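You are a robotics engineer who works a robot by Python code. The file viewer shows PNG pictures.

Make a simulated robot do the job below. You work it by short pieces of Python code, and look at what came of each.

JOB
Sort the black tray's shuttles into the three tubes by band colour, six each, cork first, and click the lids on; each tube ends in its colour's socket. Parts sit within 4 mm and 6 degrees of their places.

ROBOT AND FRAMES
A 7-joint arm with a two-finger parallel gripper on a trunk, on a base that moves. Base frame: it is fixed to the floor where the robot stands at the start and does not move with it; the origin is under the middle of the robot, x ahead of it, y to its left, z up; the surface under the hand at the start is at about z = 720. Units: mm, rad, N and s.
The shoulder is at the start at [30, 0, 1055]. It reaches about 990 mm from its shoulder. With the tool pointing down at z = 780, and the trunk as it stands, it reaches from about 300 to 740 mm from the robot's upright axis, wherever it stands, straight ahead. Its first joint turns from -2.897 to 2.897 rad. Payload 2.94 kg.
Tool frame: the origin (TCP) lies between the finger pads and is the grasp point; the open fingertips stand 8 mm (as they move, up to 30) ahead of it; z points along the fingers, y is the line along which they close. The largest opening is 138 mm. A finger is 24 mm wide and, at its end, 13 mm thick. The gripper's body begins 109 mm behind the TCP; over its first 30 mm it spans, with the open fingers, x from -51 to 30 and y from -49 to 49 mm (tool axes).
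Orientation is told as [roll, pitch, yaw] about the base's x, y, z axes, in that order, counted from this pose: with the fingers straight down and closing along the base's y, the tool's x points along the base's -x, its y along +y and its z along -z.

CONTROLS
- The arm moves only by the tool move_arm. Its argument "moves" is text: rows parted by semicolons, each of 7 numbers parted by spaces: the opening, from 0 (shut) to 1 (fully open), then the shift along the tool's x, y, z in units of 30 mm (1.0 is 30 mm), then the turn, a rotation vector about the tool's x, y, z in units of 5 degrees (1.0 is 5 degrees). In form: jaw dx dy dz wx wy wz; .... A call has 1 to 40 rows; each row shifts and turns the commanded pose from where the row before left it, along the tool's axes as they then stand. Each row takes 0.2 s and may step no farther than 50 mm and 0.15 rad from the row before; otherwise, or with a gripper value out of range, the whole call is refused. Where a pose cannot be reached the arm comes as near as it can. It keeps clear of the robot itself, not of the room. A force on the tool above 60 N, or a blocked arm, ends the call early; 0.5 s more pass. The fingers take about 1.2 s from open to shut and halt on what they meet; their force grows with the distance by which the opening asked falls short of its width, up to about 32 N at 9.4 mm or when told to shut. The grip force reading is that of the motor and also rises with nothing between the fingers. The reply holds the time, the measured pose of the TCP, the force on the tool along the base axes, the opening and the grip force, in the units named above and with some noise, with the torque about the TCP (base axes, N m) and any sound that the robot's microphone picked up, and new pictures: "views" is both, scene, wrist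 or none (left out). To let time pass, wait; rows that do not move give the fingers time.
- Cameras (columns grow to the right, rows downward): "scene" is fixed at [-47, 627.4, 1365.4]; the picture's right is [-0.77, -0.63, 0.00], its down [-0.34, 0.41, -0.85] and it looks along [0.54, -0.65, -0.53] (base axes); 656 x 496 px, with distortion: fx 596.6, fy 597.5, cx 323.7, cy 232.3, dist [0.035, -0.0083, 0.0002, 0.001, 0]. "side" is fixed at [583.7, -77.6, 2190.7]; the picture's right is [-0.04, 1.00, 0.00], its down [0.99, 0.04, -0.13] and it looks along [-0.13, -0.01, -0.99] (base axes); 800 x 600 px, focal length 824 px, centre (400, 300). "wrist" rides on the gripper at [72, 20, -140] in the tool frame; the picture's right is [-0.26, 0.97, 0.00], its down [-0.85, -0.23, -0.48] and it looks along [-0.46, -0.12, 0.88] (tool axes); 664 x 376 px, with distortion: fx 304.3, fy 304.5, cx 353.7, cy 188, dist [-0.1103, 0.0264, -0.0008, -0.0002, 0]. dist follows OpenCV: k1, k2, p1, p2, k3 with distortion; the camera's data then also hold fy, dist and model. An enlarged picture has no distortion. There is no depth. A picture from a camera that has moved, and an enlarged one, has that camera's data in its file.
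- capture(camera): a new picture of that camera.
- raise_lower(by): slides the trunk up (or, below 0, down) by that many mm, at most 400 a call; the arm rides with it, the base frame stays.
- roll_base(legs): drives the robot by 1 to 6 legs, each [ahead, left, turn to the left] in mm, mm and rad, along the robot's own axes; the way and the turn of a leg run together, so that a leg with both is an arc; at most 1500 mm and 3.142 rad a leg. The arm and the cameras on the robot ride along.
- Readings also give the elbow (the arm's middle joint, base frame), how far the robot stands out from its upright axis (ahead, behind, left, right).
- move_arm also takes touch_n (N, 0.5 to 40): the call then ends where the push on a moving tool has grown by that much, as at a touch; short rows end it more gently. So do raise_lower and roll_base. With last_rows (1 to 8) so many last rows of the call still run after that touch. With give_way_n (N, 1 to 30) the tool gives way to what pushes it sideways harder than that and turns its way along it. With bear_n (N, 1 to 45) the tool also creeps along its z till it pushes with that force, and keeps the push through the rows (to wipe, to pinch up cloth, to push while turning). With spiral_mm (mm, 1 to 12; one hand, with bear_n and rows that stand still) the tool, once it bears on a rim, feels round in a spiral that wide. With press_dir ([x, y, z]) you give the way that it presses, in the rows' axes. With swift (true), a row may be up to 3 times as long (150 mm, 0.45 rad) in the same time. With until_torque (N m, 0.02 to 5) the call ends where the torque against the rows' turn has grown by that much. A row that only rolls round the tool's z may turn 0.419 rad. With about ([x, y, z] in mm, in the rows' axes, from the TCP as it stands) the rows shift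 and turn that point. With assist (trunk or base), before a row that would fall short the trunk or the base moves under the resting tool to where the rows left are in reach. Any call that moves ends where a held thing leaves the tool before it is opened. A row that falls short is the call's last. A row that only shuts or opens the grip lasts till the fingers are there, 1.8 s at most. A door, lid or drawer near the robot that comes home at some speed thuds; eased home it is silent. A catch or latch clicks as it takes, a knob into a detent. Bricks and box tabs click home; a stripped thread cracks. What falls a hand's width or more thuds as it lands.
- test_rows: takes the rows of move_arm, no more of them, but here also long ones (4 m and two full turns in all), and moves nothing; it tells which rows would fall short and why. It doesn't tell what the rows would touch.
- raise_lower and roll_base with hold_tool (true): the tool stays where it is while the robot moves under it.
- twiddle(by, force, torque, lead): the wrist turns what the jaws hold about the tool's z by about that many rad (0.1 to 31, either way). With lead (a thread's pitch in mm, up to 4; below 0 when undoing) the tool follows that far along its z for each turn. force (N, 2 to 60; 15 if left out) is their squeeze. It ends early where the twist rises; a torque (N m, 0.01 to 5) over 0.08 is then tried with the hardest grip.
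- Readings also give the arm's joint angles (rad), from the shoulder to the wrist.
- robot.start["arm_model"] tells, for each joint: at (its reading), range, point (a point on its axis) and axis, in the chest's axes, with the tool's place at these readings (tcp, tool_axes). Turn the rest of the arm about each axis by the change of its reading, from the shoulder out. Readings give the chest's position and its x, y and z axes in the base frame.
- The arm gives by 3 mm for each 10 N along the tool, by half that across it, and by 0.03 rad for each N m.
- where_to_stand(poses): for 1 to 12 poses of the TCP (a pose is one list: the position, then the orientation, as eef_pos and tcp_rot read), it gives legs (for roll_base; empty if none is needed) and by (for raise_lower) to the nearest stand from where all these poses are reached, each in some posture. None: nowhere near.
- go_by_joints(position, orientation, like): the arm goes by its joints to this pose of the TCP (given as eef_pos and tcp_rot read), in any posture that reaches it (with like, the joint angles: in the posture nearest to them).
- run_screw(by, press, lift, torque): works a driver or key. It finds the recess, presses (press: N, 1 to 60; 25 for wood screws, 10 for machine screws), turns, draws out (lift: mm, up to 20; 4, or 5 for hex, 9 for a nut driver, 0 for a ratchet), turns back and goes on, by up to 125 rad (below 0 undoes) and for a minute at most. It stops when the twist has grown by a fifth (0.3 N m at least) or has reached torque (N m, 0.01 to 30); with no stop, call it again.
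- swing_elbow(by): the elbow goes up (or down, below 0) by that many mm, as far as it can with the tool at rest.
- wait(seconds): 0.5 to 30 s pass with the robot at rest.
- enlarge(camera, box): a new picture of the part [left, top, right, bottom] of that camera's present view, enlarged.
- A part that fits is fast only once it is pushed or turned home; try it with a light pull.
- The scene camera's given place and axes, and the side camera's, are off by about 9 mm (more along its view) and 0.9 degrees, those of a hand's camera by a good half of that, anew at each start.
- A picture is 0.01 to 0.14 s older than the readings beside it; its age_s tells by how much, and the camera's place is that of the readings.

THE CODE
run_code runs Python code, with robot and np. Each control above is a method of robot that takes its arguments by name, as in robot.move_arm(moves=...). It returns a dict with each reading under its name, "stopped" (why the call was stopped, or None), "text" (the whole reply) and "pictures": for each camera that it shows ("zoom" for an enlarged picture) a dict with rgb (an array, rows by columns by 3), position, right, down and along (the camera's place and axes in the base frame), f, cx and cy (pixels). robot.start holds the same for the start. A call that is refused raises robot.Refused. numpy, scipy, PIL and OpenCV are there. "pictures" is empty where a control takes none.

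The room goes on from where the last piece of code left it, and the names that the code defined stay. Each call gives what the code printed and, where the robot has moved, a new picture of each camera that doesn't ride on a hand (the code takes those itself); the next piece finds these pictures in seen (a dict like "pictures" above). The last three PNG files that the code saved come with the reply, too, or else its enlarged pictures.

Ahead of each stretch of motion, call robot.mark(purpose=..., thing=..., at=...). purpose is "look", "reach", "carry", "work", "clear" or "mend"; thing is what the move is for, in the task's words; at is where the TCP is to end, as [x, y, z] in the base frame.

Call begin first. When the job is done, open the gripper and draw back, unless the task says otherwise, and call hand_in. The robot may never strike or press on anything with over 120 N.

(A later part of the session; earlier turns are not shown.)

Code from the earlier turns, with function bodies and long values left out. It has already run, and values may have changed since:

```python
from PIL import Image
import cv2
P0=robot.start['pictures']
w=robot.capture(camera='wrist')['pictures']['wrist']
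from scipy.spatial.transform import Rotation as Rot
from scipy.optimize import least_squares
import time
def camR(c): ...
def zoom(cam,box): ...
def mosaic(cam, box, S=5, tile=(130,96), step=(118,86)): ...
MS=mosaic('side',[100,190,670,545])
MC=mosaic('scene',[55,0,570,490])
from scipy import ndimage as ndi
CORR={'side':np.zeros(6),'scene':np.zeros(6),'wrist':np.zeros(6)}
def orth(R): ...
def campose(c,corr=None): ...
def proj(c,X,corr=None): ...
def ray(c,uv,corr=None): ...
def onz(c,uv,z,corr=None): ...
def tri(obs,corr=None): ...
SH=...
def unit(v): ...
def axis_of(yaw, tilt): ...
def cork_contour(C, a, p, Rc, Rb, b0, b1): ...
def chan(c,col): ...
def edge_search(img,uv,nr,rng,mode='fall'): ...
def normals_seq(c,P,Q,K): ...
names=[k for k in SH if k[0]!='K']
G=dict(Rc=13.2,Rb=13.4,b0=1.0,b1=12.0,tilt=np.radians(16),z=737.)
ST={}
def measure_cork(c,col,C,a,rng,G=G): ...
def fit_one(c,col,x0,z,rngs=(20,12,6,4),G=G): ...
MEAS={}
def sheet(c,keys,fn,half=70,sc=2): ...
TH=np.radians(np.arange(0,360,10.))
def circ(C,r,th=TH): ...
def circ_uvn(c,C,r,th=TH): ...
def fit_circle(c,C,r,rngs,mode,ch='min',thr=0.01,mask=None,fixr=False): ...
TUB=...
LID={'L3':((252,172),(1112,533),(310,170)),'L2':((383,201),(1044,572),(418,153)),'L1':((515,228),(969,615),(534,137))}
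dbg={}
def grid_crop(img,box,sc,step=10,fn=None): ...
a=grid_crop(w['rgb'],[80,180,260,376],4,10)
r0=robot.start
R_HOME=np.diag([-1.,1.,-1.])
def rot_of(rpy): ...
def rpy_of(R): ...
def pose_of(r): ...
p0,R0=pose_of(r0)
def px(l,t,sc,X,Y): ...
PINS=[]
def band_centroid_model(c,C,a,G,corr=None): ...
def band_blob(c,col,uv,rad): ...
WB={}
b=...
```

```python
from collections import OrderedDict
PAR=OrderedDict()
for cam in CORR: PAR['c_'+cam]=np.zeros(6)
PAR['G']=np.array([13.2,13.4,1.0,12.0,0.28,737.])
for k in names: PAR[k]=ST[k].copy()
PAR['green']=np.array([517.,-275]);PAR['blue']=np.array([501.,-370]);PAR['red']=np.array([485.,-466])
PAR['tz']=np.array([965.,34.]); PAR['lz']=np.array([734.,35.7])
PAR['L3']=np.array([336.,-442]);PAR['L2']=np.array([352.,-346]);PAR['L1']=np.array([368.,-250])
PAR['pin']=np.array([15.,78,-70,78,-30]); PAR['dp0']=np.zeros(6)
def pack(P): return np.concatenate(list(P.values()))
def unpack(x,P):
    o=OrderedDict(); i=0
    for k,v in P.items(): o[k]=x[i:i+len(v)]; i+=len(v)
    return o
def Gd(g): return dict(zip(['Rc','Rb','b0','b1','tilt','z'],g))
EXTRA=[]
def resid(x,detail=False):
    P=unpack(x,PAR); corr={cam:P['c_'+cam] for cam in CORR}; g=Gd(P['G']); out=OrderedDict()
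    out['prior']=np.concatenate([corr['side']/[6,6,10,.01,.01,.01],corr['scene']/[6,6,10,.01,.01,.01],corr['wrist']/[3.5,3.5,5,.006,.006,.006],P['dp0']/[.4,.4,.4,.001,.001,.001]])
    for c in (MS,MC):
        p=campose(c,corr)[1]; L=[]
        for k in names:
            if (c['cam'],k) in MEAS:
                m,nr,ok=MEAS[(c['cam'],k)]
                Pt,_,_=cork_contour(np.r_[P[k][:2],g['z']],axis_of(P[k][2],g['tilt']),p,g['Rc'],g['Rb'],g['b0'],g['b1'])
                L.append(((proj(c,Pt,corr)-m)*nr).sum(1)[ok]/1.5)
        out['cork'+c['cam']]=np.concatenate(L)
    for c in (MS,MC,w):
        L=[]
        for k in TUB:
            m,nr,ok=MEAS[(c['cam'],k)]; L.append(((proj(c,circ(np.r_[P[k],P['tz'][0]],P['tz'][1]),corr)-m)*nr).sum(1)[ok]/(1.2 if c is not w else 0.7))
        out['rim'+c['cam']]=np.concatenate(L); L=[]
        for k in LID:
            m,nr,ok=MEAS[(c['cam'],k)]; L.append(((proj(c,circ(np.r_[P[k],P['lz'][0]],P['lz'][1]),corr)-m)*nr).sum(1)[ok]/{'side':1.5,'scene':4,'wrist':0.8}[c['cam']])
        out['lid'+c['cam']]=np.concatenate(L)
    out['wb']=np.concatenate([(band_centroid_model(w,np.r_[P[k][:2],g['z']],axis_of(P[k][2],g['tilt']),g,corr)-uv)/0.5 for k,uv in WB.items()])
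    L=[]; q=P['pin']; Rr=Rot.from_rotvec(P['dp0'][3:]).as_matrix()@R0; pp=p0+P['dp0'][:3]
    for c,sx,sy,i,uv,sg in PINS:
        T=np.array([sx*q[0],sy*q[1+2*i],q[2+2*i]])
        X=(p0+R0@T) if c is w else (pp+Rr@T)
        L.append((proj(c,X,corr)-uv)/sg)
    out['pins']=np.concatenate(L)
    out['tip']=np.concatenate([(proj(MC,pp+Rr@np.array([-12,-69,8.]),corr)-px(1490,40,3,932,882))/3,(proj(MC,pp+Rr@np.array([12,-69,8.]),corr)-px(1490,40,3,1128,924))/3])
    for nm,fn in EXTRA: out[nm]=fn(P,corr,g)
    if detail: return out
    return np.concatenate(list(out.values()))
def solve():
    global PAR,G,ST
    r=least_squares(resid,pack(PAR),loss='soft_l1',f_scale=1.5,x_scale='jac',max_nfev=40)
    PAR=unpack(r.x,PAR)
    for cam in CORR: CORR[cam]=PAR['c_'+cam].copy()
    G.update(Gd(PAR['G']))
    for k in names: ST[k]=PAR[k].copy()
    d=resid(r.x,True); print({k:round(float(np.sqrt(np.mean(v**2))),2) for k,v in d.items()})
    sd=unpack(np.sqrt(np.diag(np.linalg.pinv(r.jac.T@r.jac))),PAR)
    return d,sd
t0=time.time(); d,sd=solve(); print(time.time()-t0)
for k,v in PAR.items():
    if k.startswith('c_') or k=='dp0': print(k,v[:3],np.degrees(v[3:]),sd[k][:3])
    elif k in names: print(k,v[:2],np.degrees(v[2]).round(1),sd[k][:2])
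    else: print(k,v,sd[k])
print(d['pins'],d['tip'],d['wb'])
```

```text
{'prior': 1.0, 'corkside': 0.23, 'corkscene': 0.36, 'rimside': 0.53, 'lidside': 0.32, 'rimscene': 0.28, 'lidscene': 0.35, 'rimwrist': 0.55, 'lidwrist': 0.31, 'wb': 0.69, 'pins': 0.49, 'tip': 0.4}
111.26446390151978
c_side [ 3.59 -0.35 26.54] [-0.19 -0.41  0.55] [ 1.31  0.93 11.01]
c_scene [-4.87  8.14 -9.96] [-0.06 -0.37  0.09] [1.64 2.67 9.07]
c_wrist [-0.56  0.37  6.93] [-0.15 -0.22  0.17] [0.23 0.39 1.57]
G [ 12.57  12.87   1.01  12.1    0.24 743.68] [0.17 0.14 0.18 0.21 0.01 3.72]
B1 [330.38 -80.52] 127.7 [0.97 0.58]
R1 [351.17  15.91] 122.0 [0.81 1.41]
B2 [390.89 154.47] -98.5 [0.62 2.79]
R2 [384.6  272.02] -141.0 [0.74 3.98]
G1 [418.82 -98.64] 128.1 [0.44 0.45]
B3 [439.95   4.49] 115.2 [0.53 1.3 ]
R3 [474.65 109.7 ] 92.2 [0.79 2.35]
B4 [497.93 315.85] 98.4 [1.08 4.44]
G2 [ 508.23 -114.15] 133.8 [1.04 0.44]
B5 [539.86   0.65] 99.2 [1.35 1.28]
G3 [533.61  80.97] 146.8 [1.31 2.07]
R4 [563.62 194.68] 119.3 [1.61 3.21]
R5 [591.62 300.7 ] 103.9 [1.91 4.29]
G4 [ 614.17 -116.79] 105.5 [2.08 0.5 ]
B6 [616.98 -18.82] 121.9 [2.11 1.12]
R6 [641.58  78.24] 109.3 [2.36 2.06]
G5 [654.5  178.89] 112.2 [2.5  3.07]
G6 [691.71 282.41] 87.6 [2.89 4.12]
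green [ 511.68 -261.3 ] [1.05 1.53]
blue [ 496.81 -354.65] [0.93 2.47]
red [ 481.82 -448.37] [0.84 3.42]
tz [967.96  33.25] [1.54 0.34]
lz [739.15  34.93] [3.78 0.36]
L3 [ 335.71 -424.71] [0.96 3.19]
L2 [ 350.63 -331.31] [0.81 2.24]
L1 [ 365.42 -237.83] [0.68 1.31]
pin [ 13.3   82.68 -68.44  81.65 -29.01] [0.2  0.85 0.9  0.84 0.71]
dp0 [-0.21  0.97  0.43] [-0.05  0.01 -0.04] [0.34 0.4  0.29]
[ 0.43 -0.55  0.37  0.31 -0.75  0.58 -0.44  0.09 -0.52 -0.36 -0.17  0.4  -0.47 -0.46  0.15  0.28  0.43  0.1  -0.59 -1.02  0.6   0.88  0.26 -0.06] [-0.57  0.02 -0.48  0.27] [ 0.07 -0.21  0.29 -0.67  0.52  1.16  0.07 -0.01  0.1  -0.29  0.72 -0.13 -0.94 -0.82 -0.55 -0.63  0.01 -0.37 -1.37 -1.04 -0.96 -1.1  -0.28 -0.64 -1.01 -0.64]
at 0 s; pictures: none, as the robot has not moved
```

```python
AM=robot.start['arm_model']; Q0=np.array(AM['at']); QR=np.array(AM['range']); AP=np.array(AM['point']); AA=unit(np.array(AM['axis']))
TA=orth(np.array(AM['tool_axes']).T); TP=np.array(AM['tcp'])
CH=np.array(r0['chest position'])
def fk(q,ch=None,full=False):
    ch=CH if ch is None else ch
    R=np.eye(3); t=np.zeros(3); pts=[]; axs=[]
    for i in range(7):
        pts.append(R@AP[i]+t+ch); axs.append(R@AA[i])
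        Ri=Rot.from_rotvec(AA[i]*(q[i]-Q0[i])).as_matrix()
        t=R@(AP[i]-Ri@AP[i])+t; R=R@Ri
    p=R@TP+t+ch; Rt=R@TA
    return (p,Rt,np.array(pts),np.array(axs)) if full else (p,Rt)
def ik(p,R,q,ch=None,it=60,qn=None):
    q=np.array(q,float)
    for _ in range(it):
        pc,Rc,pts,axs=fk(q,ch,True)
        e=np.r_[(p-pc)/300,Rot.from_matrix(R@Rc.T).as_rotvec()]
        J=np.vstack([np.cross(axs,pc-pts).T/300,axs.T])
        Jp=J.T@np.linalg.inv(J@J.T+1e-4*np.eye(6)); dq=Jp@e
        if qn is not None: dq+=(np.eye(7)-Jp@J)@(np.array([0,0,-q[2]*0.2,0,0,0,0]))
        q=np.clip(q+dq*min(1,0.3/max(np.abs(dq).max(),1e-9)),QR[:,0],QR[:,1])
        if np.abs(e).max()<1e-4 and np.abs(dq).max()<2e-3: break
    return q,np.linalg.norm(e[:3])*300,np.linalg.norm(e[3:])
def grasp_R(yaw,phi,flip=False,roll=0.):
    h=np.array([np.cos(yaw),np.sin(yaw),0]); up=np.array([0,0,1.])
    z=h*np.sin(phi)-up*np.cos(phi); x=h*np.cos(phi)+up*np.sin(phi)
    if flip: x=-x
    R=np.stack([x,np.cross(z,x),z],1)
    return Rot.from_rotvec(axis_of(yaw,G['tilt'])*roll).as_matrix()@R
def release_R(psi,beta,flip=False):
    h=np.array([np.cos(psi),np.sin(psi),0]); up=np.array([0,0,1.])
    z=h*np.cos(beta)-up*np.sin(beta); x=-h*np.sin(beta)-up*np.cos(beta)
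    if flip: x=-x
    return np.stack([x,np.cross(z,x),z],1)
def rows_from(poses,jaws,p,R):
    out=[]
    for (p1,R1),j in zip(poses,jaws):
        d=R.T@(p1-p)/30; wv=np.degrees(Rot.from_matrix(R.T@R1).as_rotvec())/5
        out.append('%.4f %.4f %.4f %.4f %.4f %.4f %.4f'%(j,*d,*wv)); p,R=p1,R1
    return '; '.join(out)
rad=np.radians
for k in names:
    R=grasp_R(ST[k][2],rad(8)); p=np.r_[ST[k][:2]*1.01,737]-R[:,2]*21
    q,e,er=ik(p,R,Q0,qn=1); print(k,p,q,round(e,1))
for k in TUB:
  for psi in (-50,-65,-80):
    R=release_R(rad(psi),rad(22)); p=np.r_[PAR[k],985]-R[:,2]*21
    q,e,er=ik(p,R,[0,0,0,2,-1,1,1.],qn=1); print(k,psi,p,q,round(e,1),fk(q,full=True)[2][[3,5]].round().tolist())
R=grasp_R(ST['G6'][2],rad(8)); p=np.r_[ST['G6'][:2]*1.015,737]-R[:,2]*21
t=robot.test_rows(moves=rows_from([(p+[0,0,100],R),(p,R)],[.33,.33],p0,R0)); print(t)
# wall
for uv in [(0,375),(130,402),(620,511),(800,548)]:
    c=dict(P0['side'],cam='side'); print(onz(c,np.array(uv,float),0))
for uv in [(217,30),(1380,277),(1279,847),(73,586)]: print(onz(MS,np.array(uv)*2.,725))
```

```text
B1 [335.47 -83.64 757.8 ] [ 0.32  0.52 -0.01  2.31  0.2   0.43  0.39] 0.0
R1 [356.23  13.59 757.8 ] [0.09 0.52 0.04 2.32 0.25 0.4  0.72] 0.0
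B2 [395.23 158.91 757.8 ] [-0.46  0.62  0.03  2.08 -0.25  0.54 -0.71] 0.0
R2 [390.72 276.59 757.8 ] [-0.63  0.74  0.03  1.81 -0.04  0.73  0.  ] 0.0
G1 [ 424.81 -101.92  757.8 ] [ 0.28  0.65 -0.03  2.01  0.17  0.61  0.45] 0.0
B3 [445.6    1.89 757.8 ] [0.08 0.64 0.01 2.03 0.22 0.55 0.86] 0.0
R3 [479.51 107.88 757.8 ] [-0.15  0.68  0.    1.94  0.28  0.52  1.45] 0.0
B4 [503.34 316.12 757.8 ] [-0.51  0.86  0.03  1.55  0.17  0.69  1.82] 0.0
G2 [ 515.34 -117.4   757.8 ] [ 0.26  0.81 -0.03  1.65  0.13  0.8   0.44] 0.0
B5 [545.73  -2.22 757.8 ] [ 0.05  0.79 -0.03  1.69  0.24  0.71  1.15] 0.0
G3 [541.39  80.18 757.8 ] [-0.09  0.84  0.03  1.59  0.09  0.82  0.62] 0.0
R4 [570.69 194.08 757.8 ] [-0.26  0.92  0.03  1.43  0.16  0.84  1.23] 0.0
R5 [598.24 300.87 757.8 ] [-0.43  1.05  0.    1.14  0.17  0.93  1.66] 0.0
G4 [ 621.09 -120.77  757.8 ] [ 0.24  1.01 -0.02  1.22  0.17  0.99  0.95] 0.0
B6 [624.69 -21.49 757.8 ] [ 0.07  1.   -0.02  1.24  0.16  0.98  0.83] 0.0
R6 [648.96  76.27 757.8 ] [-0.08  1.05 -0.02  1.15  0.19  0.99  1.19] 0.0
G5 [662.15 177.97 757.8 ] [-0.23  1.14 -0.02  0.96  0.18  1.07  1.32] 0.0
G6 [698.5  282.32 757.8 ] [-0.36  1.42 -0.02  0.38  0.15  1.29  1.93] 0.0
green -50 [ 499.16 -246.38  992.87] [ 0.16  0.26 -0.02  2.42 -2.24  0.86  2.76] 0.0 [[155.0, -20.0, 1394.0], [337.0, -53.0, 1095.0]]
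green -65 [ 503.45 -243.65  992.87] [ 0.03  0.36 -0.02  2.25 -1.78  1.    2.58] 0.0 [[190.0, -5.0, 1379.0], [397.0, -15.0, 1095.0]]
green -80 [ 508.3  -242.12  992.87] [-0.03  0.49 -0.02  2.02 -1.45  1.16  2.45] 0.0 [[230.0, 5.0, 1357.0], [465.0, 6.0, 1095.0]]
blue -50 [ 484.29 -339.74  992.87] [ 0.45  0.29 -0.02  2.38 -2.58  0.76  2.88] 0.0 [[152.0, -59.0, 1390.0], [322.0, -147.0, 1095.0]]
blue -65 [ 488.58 -337.01  992.87] [ 0.28  0.36 -0.02  2.24 -2.04  0.87  2.63] 0.0 [[184.0, -46.0, 1379.0], [382.0, -108.0, 1095.0]]
blue -80 [ 493.43 -335.48  992.87] [ 0.19  0.48 -0.02  2.04 -1.64  1.04  2.46] 0.0 [[223.0, -38.0, 1359.0], [450.0, -87.0, 1095.0]]
red -50 [ 469.3  -433.45  992.87] [ 0.75  0.36  0.04  2.25 -2.86  0.67  2.99] 5.3 [[148.0, -108.0, 1379.0], [307.0, -240.0, 1095.0]]
red -65 [ 473.59 -430.72  992.87] [ 0.53  0.41 -0.02  2.16 -2.28  0.75  2.69] 0.0 [[182.0, -88.0, 1371.0], [367.0, -202.0, 1095.0]]
red -80 [ 478.44 -429.2   992.87] [ 0.41  0.5  -0.02  1.99 -1.81  0.9   2.46] 0.0 [[218.0, -81.0, 1353.0], [435.0, -181.0, 1095.0]]
{'stopped': None, 'text': 'would fall short: row 1 (row 1: the arm is stretched; short by 5.0 mm and 0.017 rad; another posture of the arm reaches the last pose; with assist the robot looks for a place from which the rows are in reach)', 'would fall short': 'row 1 (row 1: the arm is stretched; short by 5.0 mm and 0.017 rad; another posture of the arm reaches the last pose; with assist the robot looks for a place from which the rows are in reach)', 'pictures': {}}
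[  545.5 -1100.7     0. ]
[ 596.93 -756.45    0.  ]
[806.23 523.23   0.  ]
[874.28 985.58   0.  ]
[ 231.85 -461.94  725.  ]
[364.41 372.38 725.  ]
[760.07 308.65 725.  ]
[ 628.76 -526.34  725.  ]
at 0 s; pictures: scene, side
```

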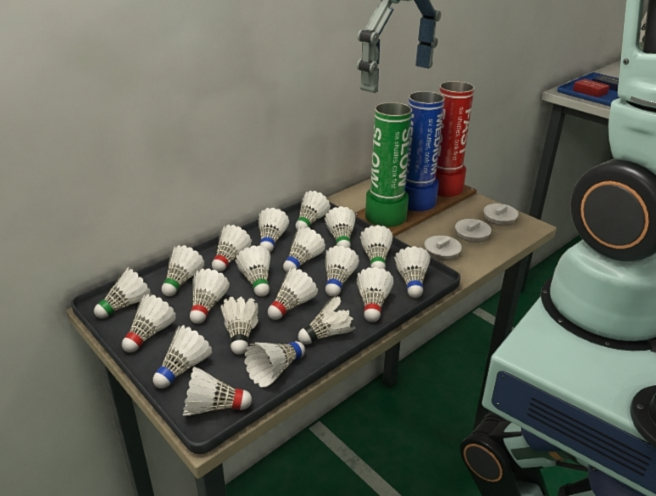

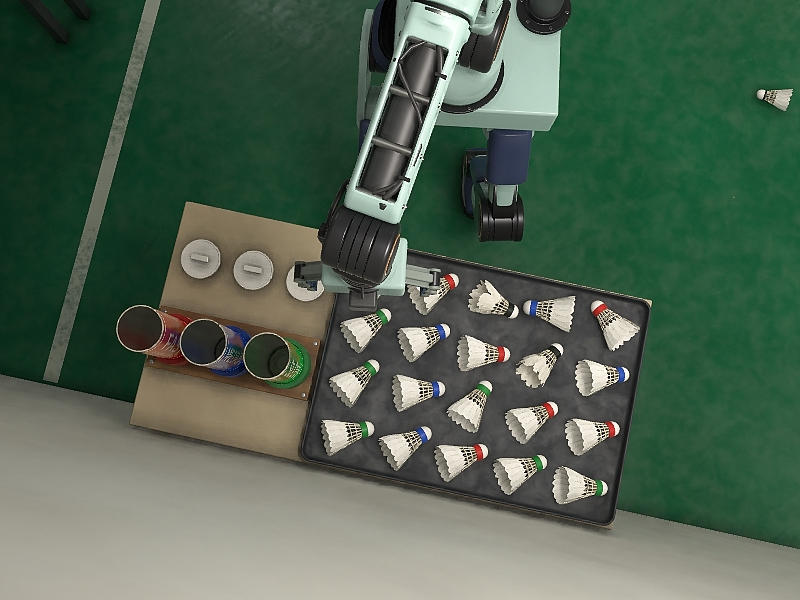

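```python
from scipy.spatial.transform import Slerp
SK=dict(L=76.,R=32.)
KST={'K1':None,'K2':None}
for k in KST:
    X=onz(MS,np.array(SH[k][1])*2.,G['z']+13); Y=onz(MS,np.array(SH[k][2])*2.,G['z']+20); yaw=np.arctan2(*(X-Y)[1::-1])
    KST[k]=np.r_[X[:2]+axis_of(yaw,.24)[:2]*8,yaw]
def shuttle_sd(P,st,big=0.):
    C=np.r_[st[:2],G['z']]; a=axis_of(st[2],G['tilt']); D=P-C; s=-(D@a); r=np.linalg.norm(D+np.outer(s,a),axis=1)
    def seg(s,r,A,B):
        A=np.array(A);B=np.array(B); X=np.stack([s,r],1); t=np.clip((X-A)@(B-A)/((B-A)@(B-A)),0,1); return np.linalg.norm(X-A-np.outer(t,B-A),axis=1)
    dc=np.hypot(s-np.clip(s,0,6),r)-13
    dk=np.minimum(seg(s,r,(12,11.5),(SK['L'],SK['R']+big)),seg(s,r,(SK['L'],0),(SK['L'],SK['R']+big)))
    ins=(s>12)&(s<SK['L'])&(r<11.5+(s-12)*(SK['R']+big-11.5)/(SK['L']-12)); dk[ins]*=-1
    return np.minimum(dc,dk)
def box_pts(x,y,z,n=4):
    g=np.meshgrid(*[np.linspace(a,b,max(2,int(abs(b-a)/n)+1)) for a,b in (x,y,z)],indexing='ij'); return np.stack([v.ravel() for v in g],1)
def finger_pts(op):
    h=op/2; L=[]
    for sg in (1,-1):
        L.append(box_pts((-12,12),(sg*h,sg*(h+13)),(-6,30)))
        L.append(box_pts((-14,14),(sg*(h+2),sg*(h+23)),(-17,2)))
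        L.append(box_pts((-12,12),(sg*h,sg*(h+20)),(-60,-17)))
    return np.vstack(L)
def clearance(k,left,op=46,phi=rad(12),roll=0.):
    R=grasp_R(ST[k][2],phi,roll=roll); p=np.r_[ST[k][:2],G['z']]-R[:,2]*21.5
    F=np.vstack([finger_pts(op)@R.T+p+[0,0,dz] for dz in (0,15,30)])
    d={j:shuttle_sd(F,ST[j]).min() for j in left if j!=k}
    d.update({j:shuttle_sd(F,KST[j],4).min() for j in KST})
    j=min(d,key=d.get); return j,round(d[j],1)
for k in names: print(k,clearance(k,names))
im=MS['rgb'].copy()
for k,st in list(ST.items())+list(KST.items()):
    C=np.r_[st[:2],G['z']]; a=axis_of(st[2],G['tilt']); t=unit(np.cross(a,[0,0,1])); n=np.cross(t,a)
    for q in proj(MS,C-a*SK['L']+SK['R']*(np.outer(np.cos(TH),t)+np.outer(np.sin(TH),n))): cv2.circle(im,tuple(q.round().astype(int)),2,(255,0,255),-1)
Image.fromarray(im[400:1600,1300:2750]).save('a.png')
```

```text
B1 ('R1', np.float64(-5.4))
R1 ('K1', np.float64(3.2))
B2 ('K1', np.float64(3.8))
R2 ('B2', np.float64(1.4))
G1 ('B1', np.float64(-12.3))
B3 ('R1', np.float64(-6.9))
R3 ('K2', np.float64(2.5))
B4 ('R2', np.float64(-4.4))
G2 ('G1', np.float64(-10.2))
B5 ('G3', np.float64(0.3))
G3 ('R3', np.float64(-4.5))
R4 ('K2', np.float64(-8.8))
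R5 ('B4', np.float64(20.8))
G4 ('G2', np.float64(-4.5))
B6 ('R6', np.float64(-8.6))
R6 ('G3', np.float64(-7.8))
G5 ('R4', np.float64(-5.4))
G6 ('R5', np.float64(19.5))
at 0 s; pictures: a.png
```

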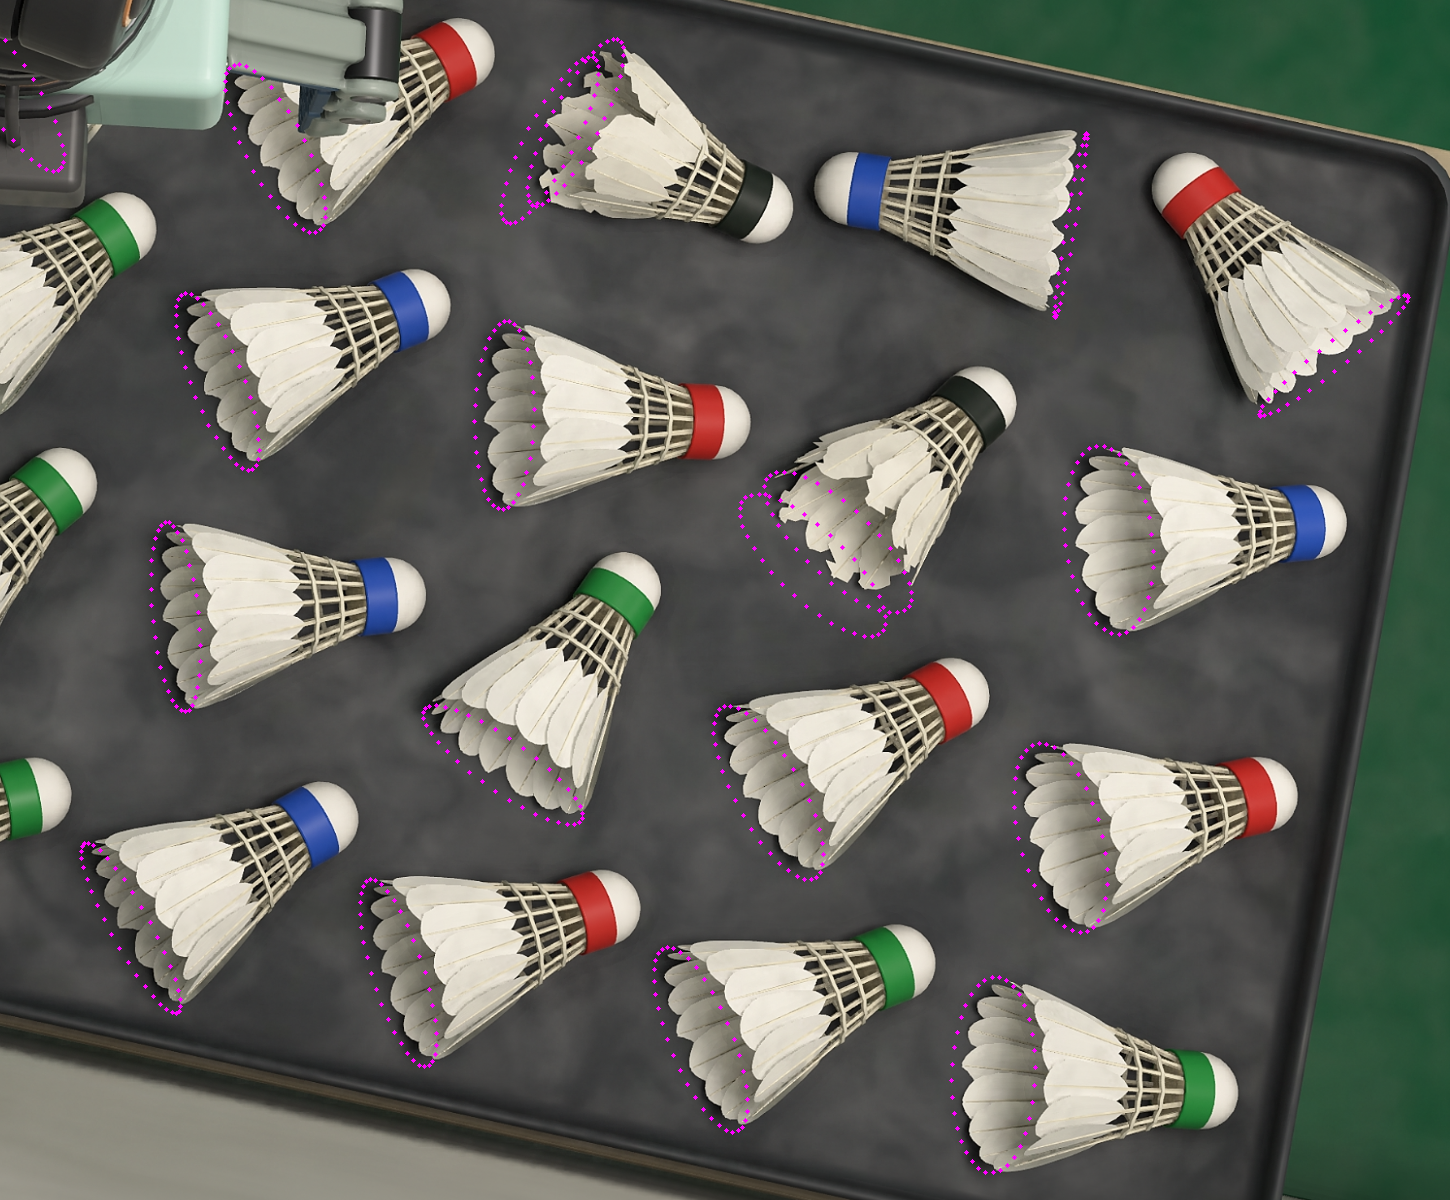

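```python
from math import comb
def bez(P,n=200):
    P=np.array(P,float); t=np.linspace(0,1,n); m=len(P)-1
    return sum(np.outer(comb(m,i)*t**i*(1-t)**(m-i),P[i]) for i in range(m+1))
def sstep(u,a,b):
    x=np.clip((u-a)/(b-a),0,1); return x*x*(3-2*x)
def arcu(P):
    s=np.r_[0,np.cumsum(np.linalg.norm(np.diff(P,axis=0),axis=1))]; return s/s[-1]
def timed(P,Rs,vmax=42.,wmax=0.135,acc=0.3,v0=0.,v1=0.,slow=None):
    # P: dense points, Rs: Rotation array; returns row poses on a smooth speed profile
    ds=np.maximum(np.linalg.norm(np.diff(P,axis=0),axis=1)/vmax,(Rs[1:]*Rs[:-1].inv()).magnitude()/wmax)+1e-9
    S=np.r_[0,np.cumsum(ds)]
    v=np.minimum(1,np.minimum(np.sqrt(v0**2+2*acc*S+1e-6),np.sqrt(v1**2+2*acc*(S[-1]-S)+1e-6)))
    if slow is not None: v=np.minimum(v,slow)
    T=np.r_[0,np.cumsum(ds/((v[1:]+v[:-1])/2))]; n=int(np.ceil(T[-1]))
    u=np.interp(np.linspace(0,T[-1],n+1)[1:],T,np.arange(len(P))); u[-1]=len(P)-1
    RR=Slerp(np.arange(len(P)),Rs)(u).as_matrix()
    PP=np.stack([np.interp(u,np.arange(len(P)),P[:,i]) for i in range(3)],1)
    return list(zip(PP,RR))
def slerp2(Ra,Rb,f): return Slerp([0,1],Rot.from_matrix(np.array([Ra,Rb])))(f)
CMD={'p':p0.copy(),'R':R0.copy(),'jaw':1.0}; LAST={'r':r0}; LOG=[]
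def report(r):
    p,R=pose_of(r); 
    print('t',r['time'],'stop',r['stopped'],'pos',p,'err',p-CMD['p'],'rot err deg',np.degrees(Rot.from_matrix(R@CMD['R'].T).as_rotvec()),'w',r['gripper_width'],'gf',r['finger_force'],'F',r['wrist_force'],'q',r['joint angles'],'chest',r['chest position'],'base',r['robot x, y, heading'])
    for ln in r['text'].split('\n'):
        if ln.split(':')[0] not in ('time','eef_pos','tcp_rot','wrist_force','ft_torque','gripper_width','finger_force','joint angles','elbow','trunk travel left (down, up)','robot x, y, heading','stands out','chest position','chest axes'): print('   >>',ln)
def run(poses,jaws,views='none',**kw):
    if np.isscalar(jaws): jaws=[jaws]*len(poses)
    mv=rows_from(poses,jaws,CMD['p'],CMD['R'])
    r=robot.move_arm(moves=mv,views=views,**kw)
    CMD['p'],CMD['R']=poses[-1][0].copy(),poses[-1][1].copy(); CMD['jaw']=jaws[-1]
    LAST['r']=r; LOG.append({k:v for k,v in r.items() if k!='pictures'}); report(r)
    return r
def test(poses,jaws=0.3):
    if np.isscalar(jaws): jaws=[jaws]*len(poses)
    return robot.test_rows(moves=rows_from(poses,jaws,CMD['p'],CMD['R']))['text']
def sim(poses,q=None):
    q=np.array(LAST['r']['joint angles']) if q is None else q; Q=[]
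    for p,R in poses:
        q,e,er=ik(p,R,q,it=30,qn=1); Q.append(np.r_[q,e])
    return np.array(Q)
PHI=rad(12)
k='R5'; Rg=grasp_R(ST[k][2],PHI); pg=np.r_[ST[k][:2]*1.008,738]-Rg[:,2]*21.5
ph=pg+[0,0,85]
P=bez([CMD['p'],CMD['p']+[40,140,-20],ph+[-10,-40,130],ph]); u=arcu(P)
poses=timed(P,slerp2(CMD['R'],Rg,sstep(u,0,0.9)))
print(len(poses),test(poses)); print(sim(poses)[[0,5,10,-1]])
robot.mark(purpose='reach',thing='red shuttle',at=pg.round().tolist())
r=run(poses,42/138,views='wrist')
w1=r['pictures']['wrist']; w1['cam']='wrist'; r1=r
p1,R1=pose_of(r); print(R1.T@(w1['position']-p1),camR(w1)@R1)
Image.fromarray(w1['rgb']).resize((1328,752),Image.LANCZOS).save('a.png')
```

```text
18 every row is in reach
[[ 0.27  0.06 -0.01  1.76  0.    1.32 -0.28  0.  ]
 [-0.03  0.22  0.02  1.67  0.05  1.29  0.4   0.  ]
 [-0.24  0.5  -0.01  1.46  0.18  1.22  1.17  0.  ]
 [-0.4   0.91 -0.    1.16  0.24  1.05  1.61  0.03]]
t 4.0 stop None pos [596.3 297.9 843.1] err [-1.13 -0.86 -0.93] rot err deg [-0.05  0.1  -0.17] w 41.5 gf 0.0 F [0.2, 0.9, 0.9] q [-0.379, 0.915, 0.033, 1.159, 0.209, 1.045, 1.627] chest [0.7, 0.0, 1054.6] base [-5.7, -1.2, 0.001]
   >> joints allow a turn about the tool's z of: [1.571, -5.236]
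[  73.23   18.54 -138.76] [[-0.26  0.96  0.  ]
 [-0.85 -0.23 -0.48]
 [-0.46 -0.13  0.88]]
at 4 s; pictures: scene, side, a.png
```

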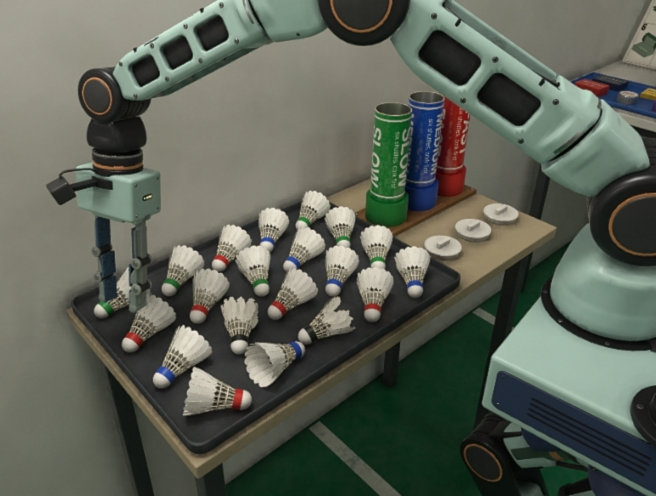

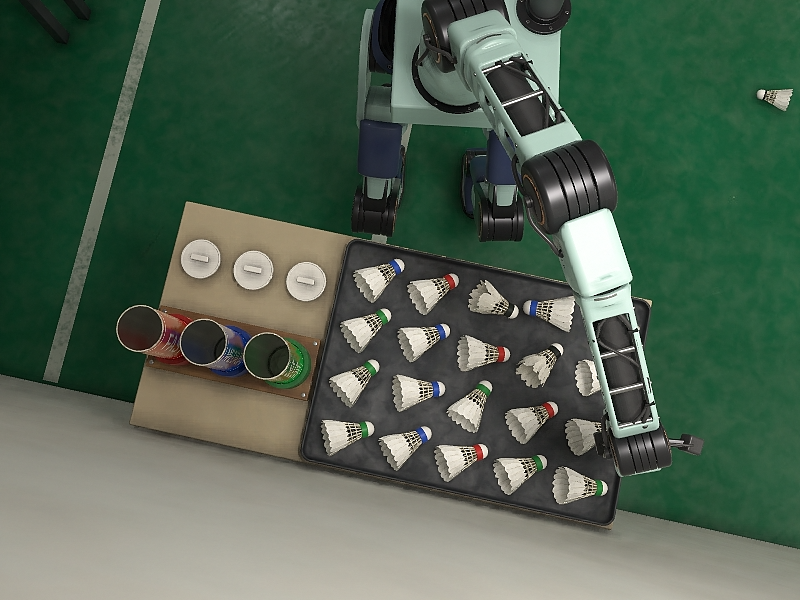

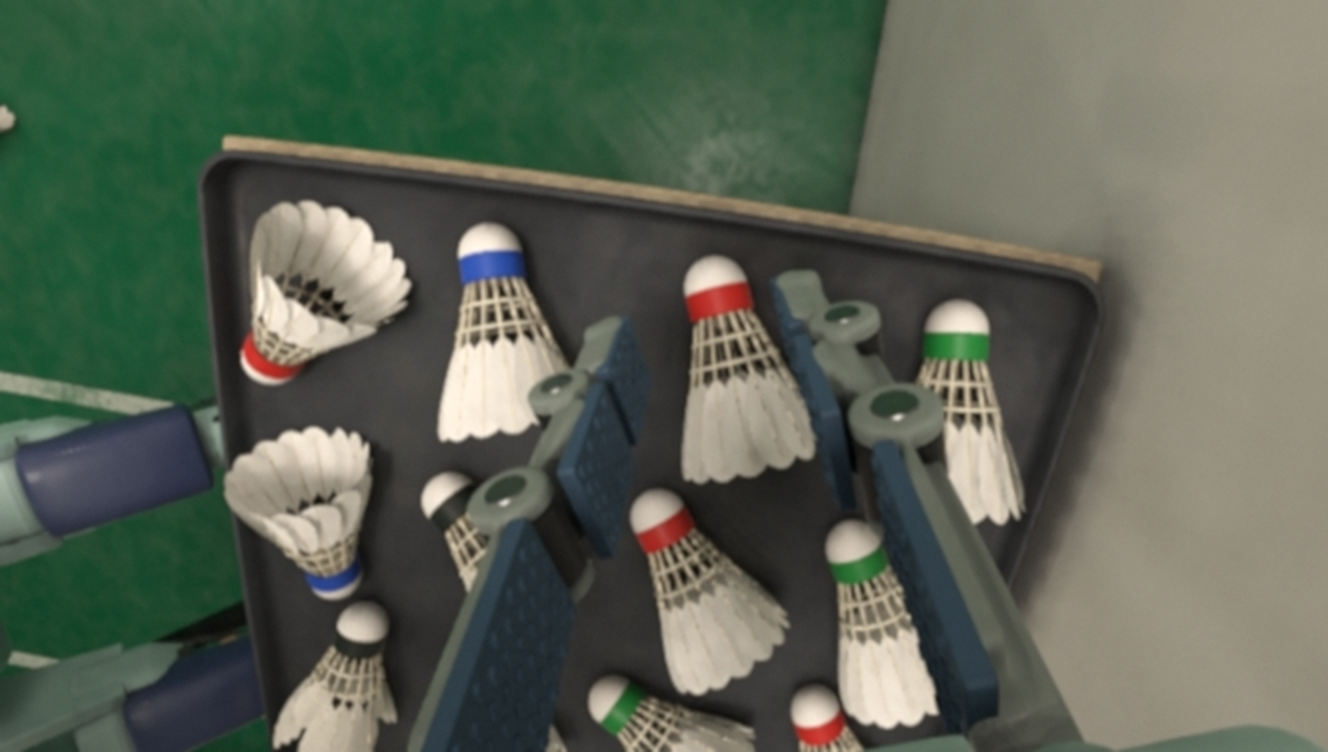

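```python
for i in range(4):
    rr=robot.capture(camera='wrist'); c=rr['pictures']['wrist']
    print(rr.get('eef_pos'),rr.get('tcp_rot'),c['position'],c['along'].round(4).tolist(), rr.get('time'))
print(rr['text'])
print(fk(np.array(r1['joint angles']))[0], fk(np.array(r0['joint angles']))[0])
def zm(cam,box): z=zoom(cam,box); z['cam']=cam; return z
z1c=zm('scene',[60,225,180,330]); z1d=zm('scene',[30,120,190,240]); z1s=zm('side',[590,400,720,498])
grid_crop(z1c['rgb'],[0,0,656,502],2,20,'a.png')
Image.fromarray(np.hstack([z1d['rgb'][:500],z1s['rgb'][:500]])).save('b.png')
grid_crop(w1['rgb'],[220,120,500,290],5,10,'c.png')
zB1=zm('side',[330,235,460,333])
```

```text
None None [604.4 344.  994. ] [-0.0599, -0.2916, -0.9547] None
None None [604.4 344.  994. ] [-0.0599, -0.2916, -0.9547] None
None None [604.4 344.  994. ] [-0.0599, -0.2916, -0.9547] None
None None [604.4 344.  994. ] [-0.0599, -0.2916, -0.9547] None
taken
[597.3  298.04 842.24] [ 417.36 -116.03 1087.71]
at 4 s; pictures: a.png, b.png, c.png
```

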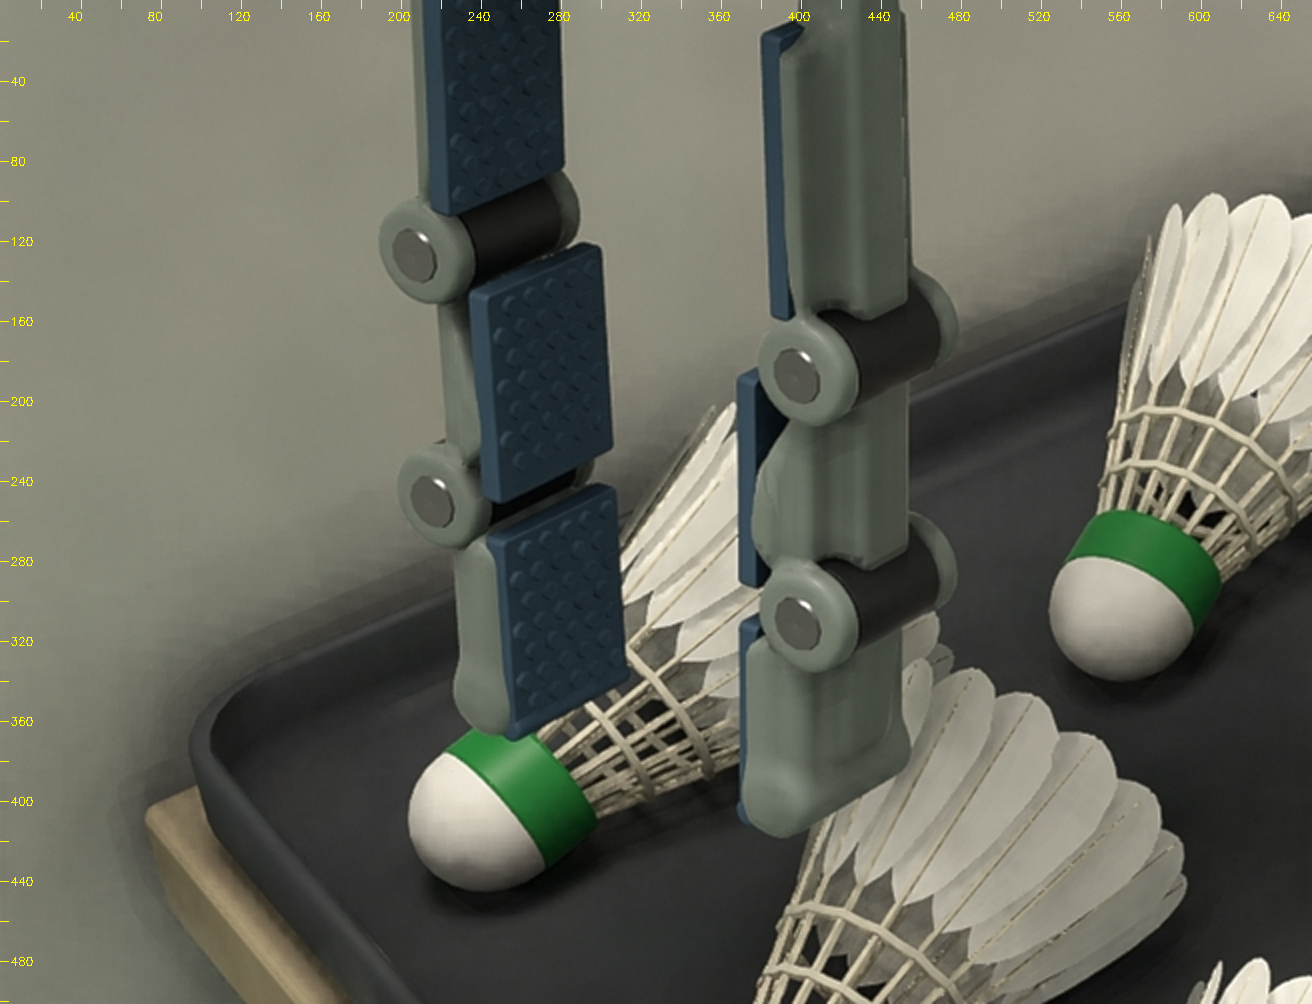

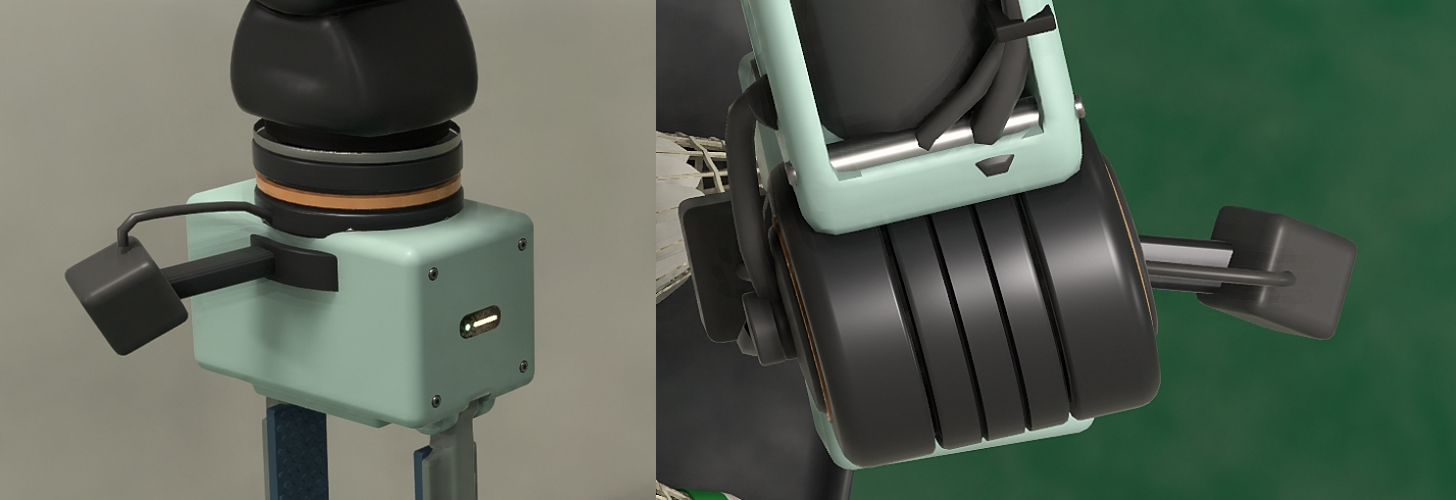

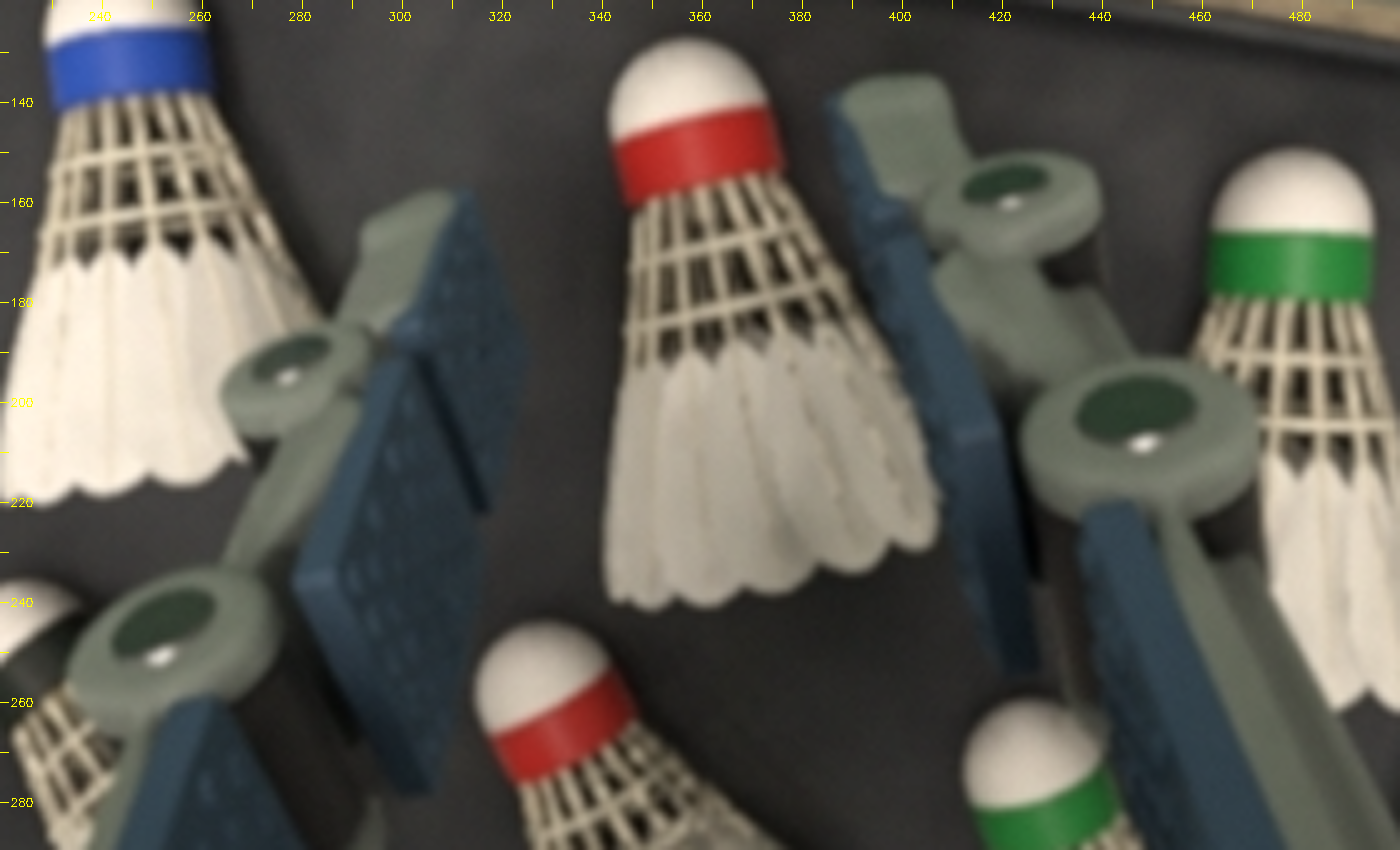

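```python
MOUNT_P=np.array([72,19.6,-140.])
MOUNT_R=orth((orth(camR(w))@R0+orth(camR(w1))@R1)/2)
print(MOUNT_R.round(4).tolist()); print((orth(camR(w))@R0).round(4).tolist(),(orth(camR(w1))@R1).round(4).tolist())
def tcp_from_cam(c):
    R=orth(camR(c)).T@MOUNT_R; return np.array(c['position'])-R@MOUNT_P,R
BL=OrderedDict()  # name -> (keys, fn(P))
def ck(c): return 'c_'+c['cam']
def cr(P,c): return {c['cam']:P[ck(c)]}
def add_cork(nm,c,k,meas,sg):
    m,nr,ok=meas
    def fn(P):
        g=Gd(P['G']); corr=cr(P,c)
        Pt,_,_=cork_contour(np.r_[P[k][:2],g['z']],axis_of(P[k][2],g['tilt']),campose(c,corr)[1],g['Rc'],g['Rb'],g['b0'],g['b1'])
        return ((proj(c,Pt,corr)-m)*nr).sum(1)[ok]/sg
    BL[nm]=([ck(c),'G',k],fn)
def add_circle(nm,c,k,zk,meas,sg):
    m,nr,ok=meas
    BL[nm]=([ck(c),k,zk],lambda P:((proj(c,circ(np.r_[P[k],P[zk][0]],P[zk][1]),cr(P,c))-m)*nr).sum(1)[ok]/sg)
def add_blob(nm,c,k,uv,sg):
    def fn(P):
        g=Gd(P['G']); return (band_centroid_model(c,np.r_[P[k][:2],g['z']],axis_of(P[k][2],g['tilt']),g,cr(P,c))-uv)/sg
    BL[nm]=([ck(c),'G',k],fn)
def add_pin(nm,c,pose,pk,sx,sy,i,uv,sg):
    def fn(P):
        q=P[pk]; T=np.array([sx*P['pinx'][0],sy*q[2*i],q[2*i+1]])+np.r_[P['off'],0]
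        return (proj(c,pose[0]+pose[1]@T,cr(P,c))-uv)/sg
    BL[nm]=([ck(c),pk,'pinx','off'],fn)
def add_toolpt(nm,c,pose,T,uv,sg):
    BL[nm]=([ck(c),'off'],lambda P:(proj(c,pose[0]+pose[1]@(np.array(T,float)+np.r_[P['off'],0]),cr(P,c))-uv)/sg)
def add_prior(nm,key,mu,sg): BL[nm]=([key],lambda P:(P[key]-np.array(mu))/np.array(sg))
def solve2(it=8):
    global PAR
    idx={}; i=0
    for k,v in PAR.items(): idx[k]=i; i+=len(v)
    n=i
    for _ in range(it):
        H=np.eye(n)*1e-6; b=np.zeros(n); rms={}
        for nm,(keys,fn) in BL.items():
            r=fn(PAR); 
            if len(r)==0: continue
            cols=[];J=[]
            for k in keys:
                for j in range(len(PAR[k])):
                    h=1e-5; o=PAR[k][j]; PAR[k][j]=o+h; J.append((fn(PAR)-r)/h); PAR[k][j]=o; cols.append(idx[k]+j)
            J=np.array(J).T; wt=1/(1+(r/2.5)**2) if not nm.startswith('prior') else np.ones_like(r)
            H[np.ix_(cols,cols)]+=J.T@(J*wt[:,None]); b[cols]+=J.T@(r*wt); rms.setdefault(nm.split(':')[0],[]).append(r)
        dx=-np.linalg.solve(H,b); PAR=unpack(pack(PAR)+dx,PAR)
        if np.abs(dx).max()<0.02: break
    for cam in CORR: CORR[cam]=PAR['c_'+cam].copy()
    G.update(Gd(PAR['G']))
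    for k in names: ST[k]=PAR[k].copy()
    print({k:round(float(np.sqrt(np.mean(np.concatenate(v)**2))),2) for k,v in rms.items()})
    return unpack(np.sqrt(np.diag(np.linalg.inv(H))),PAR),rms
def show(sd):
    for k,v in PAR.items():
        if k.startswith('c_'): print(k,v[:3],np.degrees(v[3:]),sd[k][:3])
        elif k in names: print(k,v[:2],np.degrees(v[2]).round(1),sd[k][:2])
        else: print(k,v,sd[k])
PAR.pop('pin',None); PAR.pop('dp0',None)
PAR['pinx']=np.array([13.5]); PAR['off']=np.zeros(2); PAR['pin138']=np.array([82.7,-68.4,81.7,-29.]); PAR['pin42']=np.array([34.,-47,33,-8.])
add_prior('prior:side','c_side',np.zeros(6),[6,6,14,.01,.01,.01]); add_prior('prior:scene','c_scene',np.zeros(6),[6,6,14,.01,.01,.01]); add_prior('prior:w','c_wrist',np.zeros(6),[3.5,3.5,7,.006,.006,.006]); add_prior('prior:off','off',[0,0],[1.5,1.5])
for c in (MS,MC):
    for k in names:
        if (c['cam'],k) in MEAS: add_cork('cork'+c['cam']+':'+k,c,k,MEAS[(c['cam'],k)],1.5)
for c in (MS,MC,w):
    for k in TUB: add_circle('rim'+c['cam']+':'+k,c,k,'tz',MEAS[(c['cam'],k)],1.2 if c is not w else 0.7)
    for k in LID: add_circle('lid'+c['cam']+':'+k,c,k,'lz',MEAS[(c['cam'],k)],{'side':1.5,'scene':4,'wrist':0.8}[c['cam']])
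for k,uv in WB.items(): add_blob('wb0:'+k,w,k,uv,0.5)
T0=tcp_from_cam(w); T1=tcp_from_cam(w1); print(T0[0],T1[0])
for j,(c,sx,sy,i,uv,sg) in enumerate(PINS): add_pin('pin0:%d'%j,c,T0,'pin138',sx,sy,i,uv,sg)
add_toolpt('tip0:a',MC,T0,[-12,-69,8],px(1490,40,3,932,882),4); add_toolpt('tip0:b',MC,T0,[12,-69,8],px(1490,40,3,1128,924),4)
for j,(sy,i,X,Y) in enumerate([(1,0,413,255),(1,1,431,502),(-1,0,796,376),(-1,1,797,624)]): add_pin('pin1:s%d'%j,z1c,T1,'pin42',1,sy,i,px(0,0,2,X,Y),0.8)
for j,(sy,i,X,Y) in enumerate([(1,0,1136,409),(1,1,1004,183),(-1,0,164,620),(-1,1,291,356)]): add_pin('pin1:w%d'%j,w1,T1,'pin42',1,sy,i,px(220,120,5,X,Y),0.5)
zB1['cam']='side'
x,m,nr,ok,e=fit_one(zB1,'blue',ST['B1'],G['z'],rngs=(12,6,4)); print('B1',x,e); add_cork('corkside:B1',zB1,'B1',(m,nr,ok),1.8)
im=cv2.resize(w1['rgb'],None,fx=2,fy=2)
for k in ['R5','B4','G6','R4','G5','R2','B2','G3','R6']:
    uv=band_centroid_model(w1,np.r_[ST[k][:2],G['z']],axis_of(ST[k][2],G['tilt']),G); b=band_blob(w1,SH[k][0],uv,34); print(k,uv,b)
    cv2.circle(im,tuple(((uv+.5)*2).astype(int)),3,(255,255,0),-1)
    if b is not None and k in ('R5','B4','G6','R4','G5','G3'): add_blob('wb1:'+k,w1,k,b[0],0.5)
t0=time.time(); sd,rms=solve2(); print(time.time()-t0); show(sd)
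print(np.concatenate(rms['pin1']),np.concatenate(rms['wb1']),np.concatenate(rms['pin0']),np.concatenate(rms['tip0']))
```

```text
[[-0.2629, 0.9648, 0.0012], [-0.8478, -0.2305, -0.4776], [-0.4605, -0.1265, 0.8786]]
[[-0.2634, 0.9647, 0.0021], [-0.8481, -0.2305, -0.4771], [-0.4598, -0.1274, 0.8788]] [[-0.2625, 0.9649, 0.0003], [-0.8476, -0.2304, -0.478], [-0.4612, -0.1257, 0.8783]]
[ 414.25 -115.93 1087.61] [595.08 298.99 842.16]
B1 [330.29 -80.48   2.22] 0.3239321664387332
R5 [357.35 155.65] (array([358.74, 150.11]), np.int64(488))
B4 [242.61 137.48] (array([244.38, 132.38]), np.int64(422))
G6 [477.24 178.65] (array([478.11, 172.78]), np.int64(444))
R4 [331.23 271.8 ] (array([332.1 , 266.35]), np.int64(366))
G5 [429.23 290.08] (array([429.87, 283.91]), np.int64(313))
R2 [129.21 186.99] (array([131.68, 180.62]), np.int64(278))
B2 [165.23 294.53] (array([165.52, 289.94]), np.int64(185))
G3 [309.47 359.75] (array([310.65, 355.04]), np.int64(257))
R6 [409.73 371.54] None
{'prior': 0.82, 'corkside': 0.23, 'corkscene': 0.36, 'rimside': 0.55, 'lidside': 0.33, 'rimscene': 0.28, 'lidscene': 0.35, 'rimwrist': 0.62, 'lidwrist': 0.34, 'wb0': 0.69, 'pin0': 0.64, 'tip0': 0.56, 'pin1': 0.56, 'wb1': 0.9}
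5.27274489402771
c_side [ 1.57 -0.85 12.24] [-0.24 -0.51  0.59] [1.08 0.93 1.32]
c_scene [ -4.38  13.27 -23.33] [-0.07 -0.35  0.11] [0.96 0.9  1.09]
c_wrist [-1.05 -1.45  4.76] [-0.2  -0.2   0.19] [0.58 0.51 0.86]
G [ 12.76  13.05   1.03  12.29   0.24 737.55] [0.11 0.03 0.17 0.17 0.   0.95]
B1 [326.98 -80.27] 127.4 [0.54 0.46]
R1 [348.07  17.54] 122.0 [0.53 0.43]
B2 [388.28 158.14] -98.4 [0.52 0.42]
R2 [381.82 277.43] -140.9 [0.57 0.46]
G1 [416.77 -98.66] 128.1 [0.48 0.41]
B3 [438.15   5.98] 115.2 [0.46 0.38]
R3 [473.3  112.75] 92.2 [0.45 0.37]
B4 [496.77 321.95] 98.4 [0.51 0.44]
G2 [ 507.49 -114.35] 133.8 [0.43 0.37]
B5 [539.53   2.12] 99.2 [0.39 0.34]
G3 [533.14  83.6 ] 146.7 [0.42 0.32]
R4 [563.52 198.99] 119.2 [0.42 0.35]
R5 [591.88 306.6 ] 104.0 [0.45 0.4 ]
G4 [ 614.95 -116.99] 105.4 [0.36 0.34]
B6 [617.76 -17.6 ] 121.8 [0.36 0.31]
R6 [642.69  80.88] 109.2 [0.35 0.3 ]
G5 [655.75 183.01] 112.2 [0.37 0.32]
G6 [693.49 288.08] 87.6 [0.4  0.37]
green [ 511.23 -263.91] [0.41 0.45]
blue [ 496.18 -358.6 ] [0.45 0.52]
red [ 481.02 -453.62] [0.5  0.58]
tz [965.01  33.72] [0.91 0.04]
lz [733.04  35.43] [0.99 0.06]
L3 [ 332.62 -429.35] [0.6  0.62]
L2 [ 347.7  -334.64] [0.56 0.55]
L1 [ 362.65 -239.83] [0.53 0.49]
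pinx [13.4] [0.14]
off [-0.82 -0.3 ] [0.41 0.47]
pin138 [ 83.83 -69.5   82.83 -29.47] [0.15 0.9  0.15 0.9 ]
pin42 [ 35.61 -47.91  34.6   -7.86] [0.13 0.92 0.15 0.93]
[ 0.24  0.74  0.04  0.16 -0.46  0.49 -0.64  0.43  0.03  0.11  0.77  0.53 -0.27  1.42  0.28  0.48] [-0.41 -0.51  1.25 -0.77 -1.77 -0.2   0.73 -1.08 -0.32  0.08  0.12 -1.49] [ 0.59 -0.71  0.48  0.12 -1.2   0.82 -0.66  0.24 -0.51 -0.52 -0.61  0.28 -0.91 -0.4  -0.36  0.37  0.31 -0.23 -0.72 -1.26  0.88  0.62  0.58 -0.35] [-0.65  0.19 -0.83  0.31]
at 4 s; pictures: none, as the robot has not moved
```

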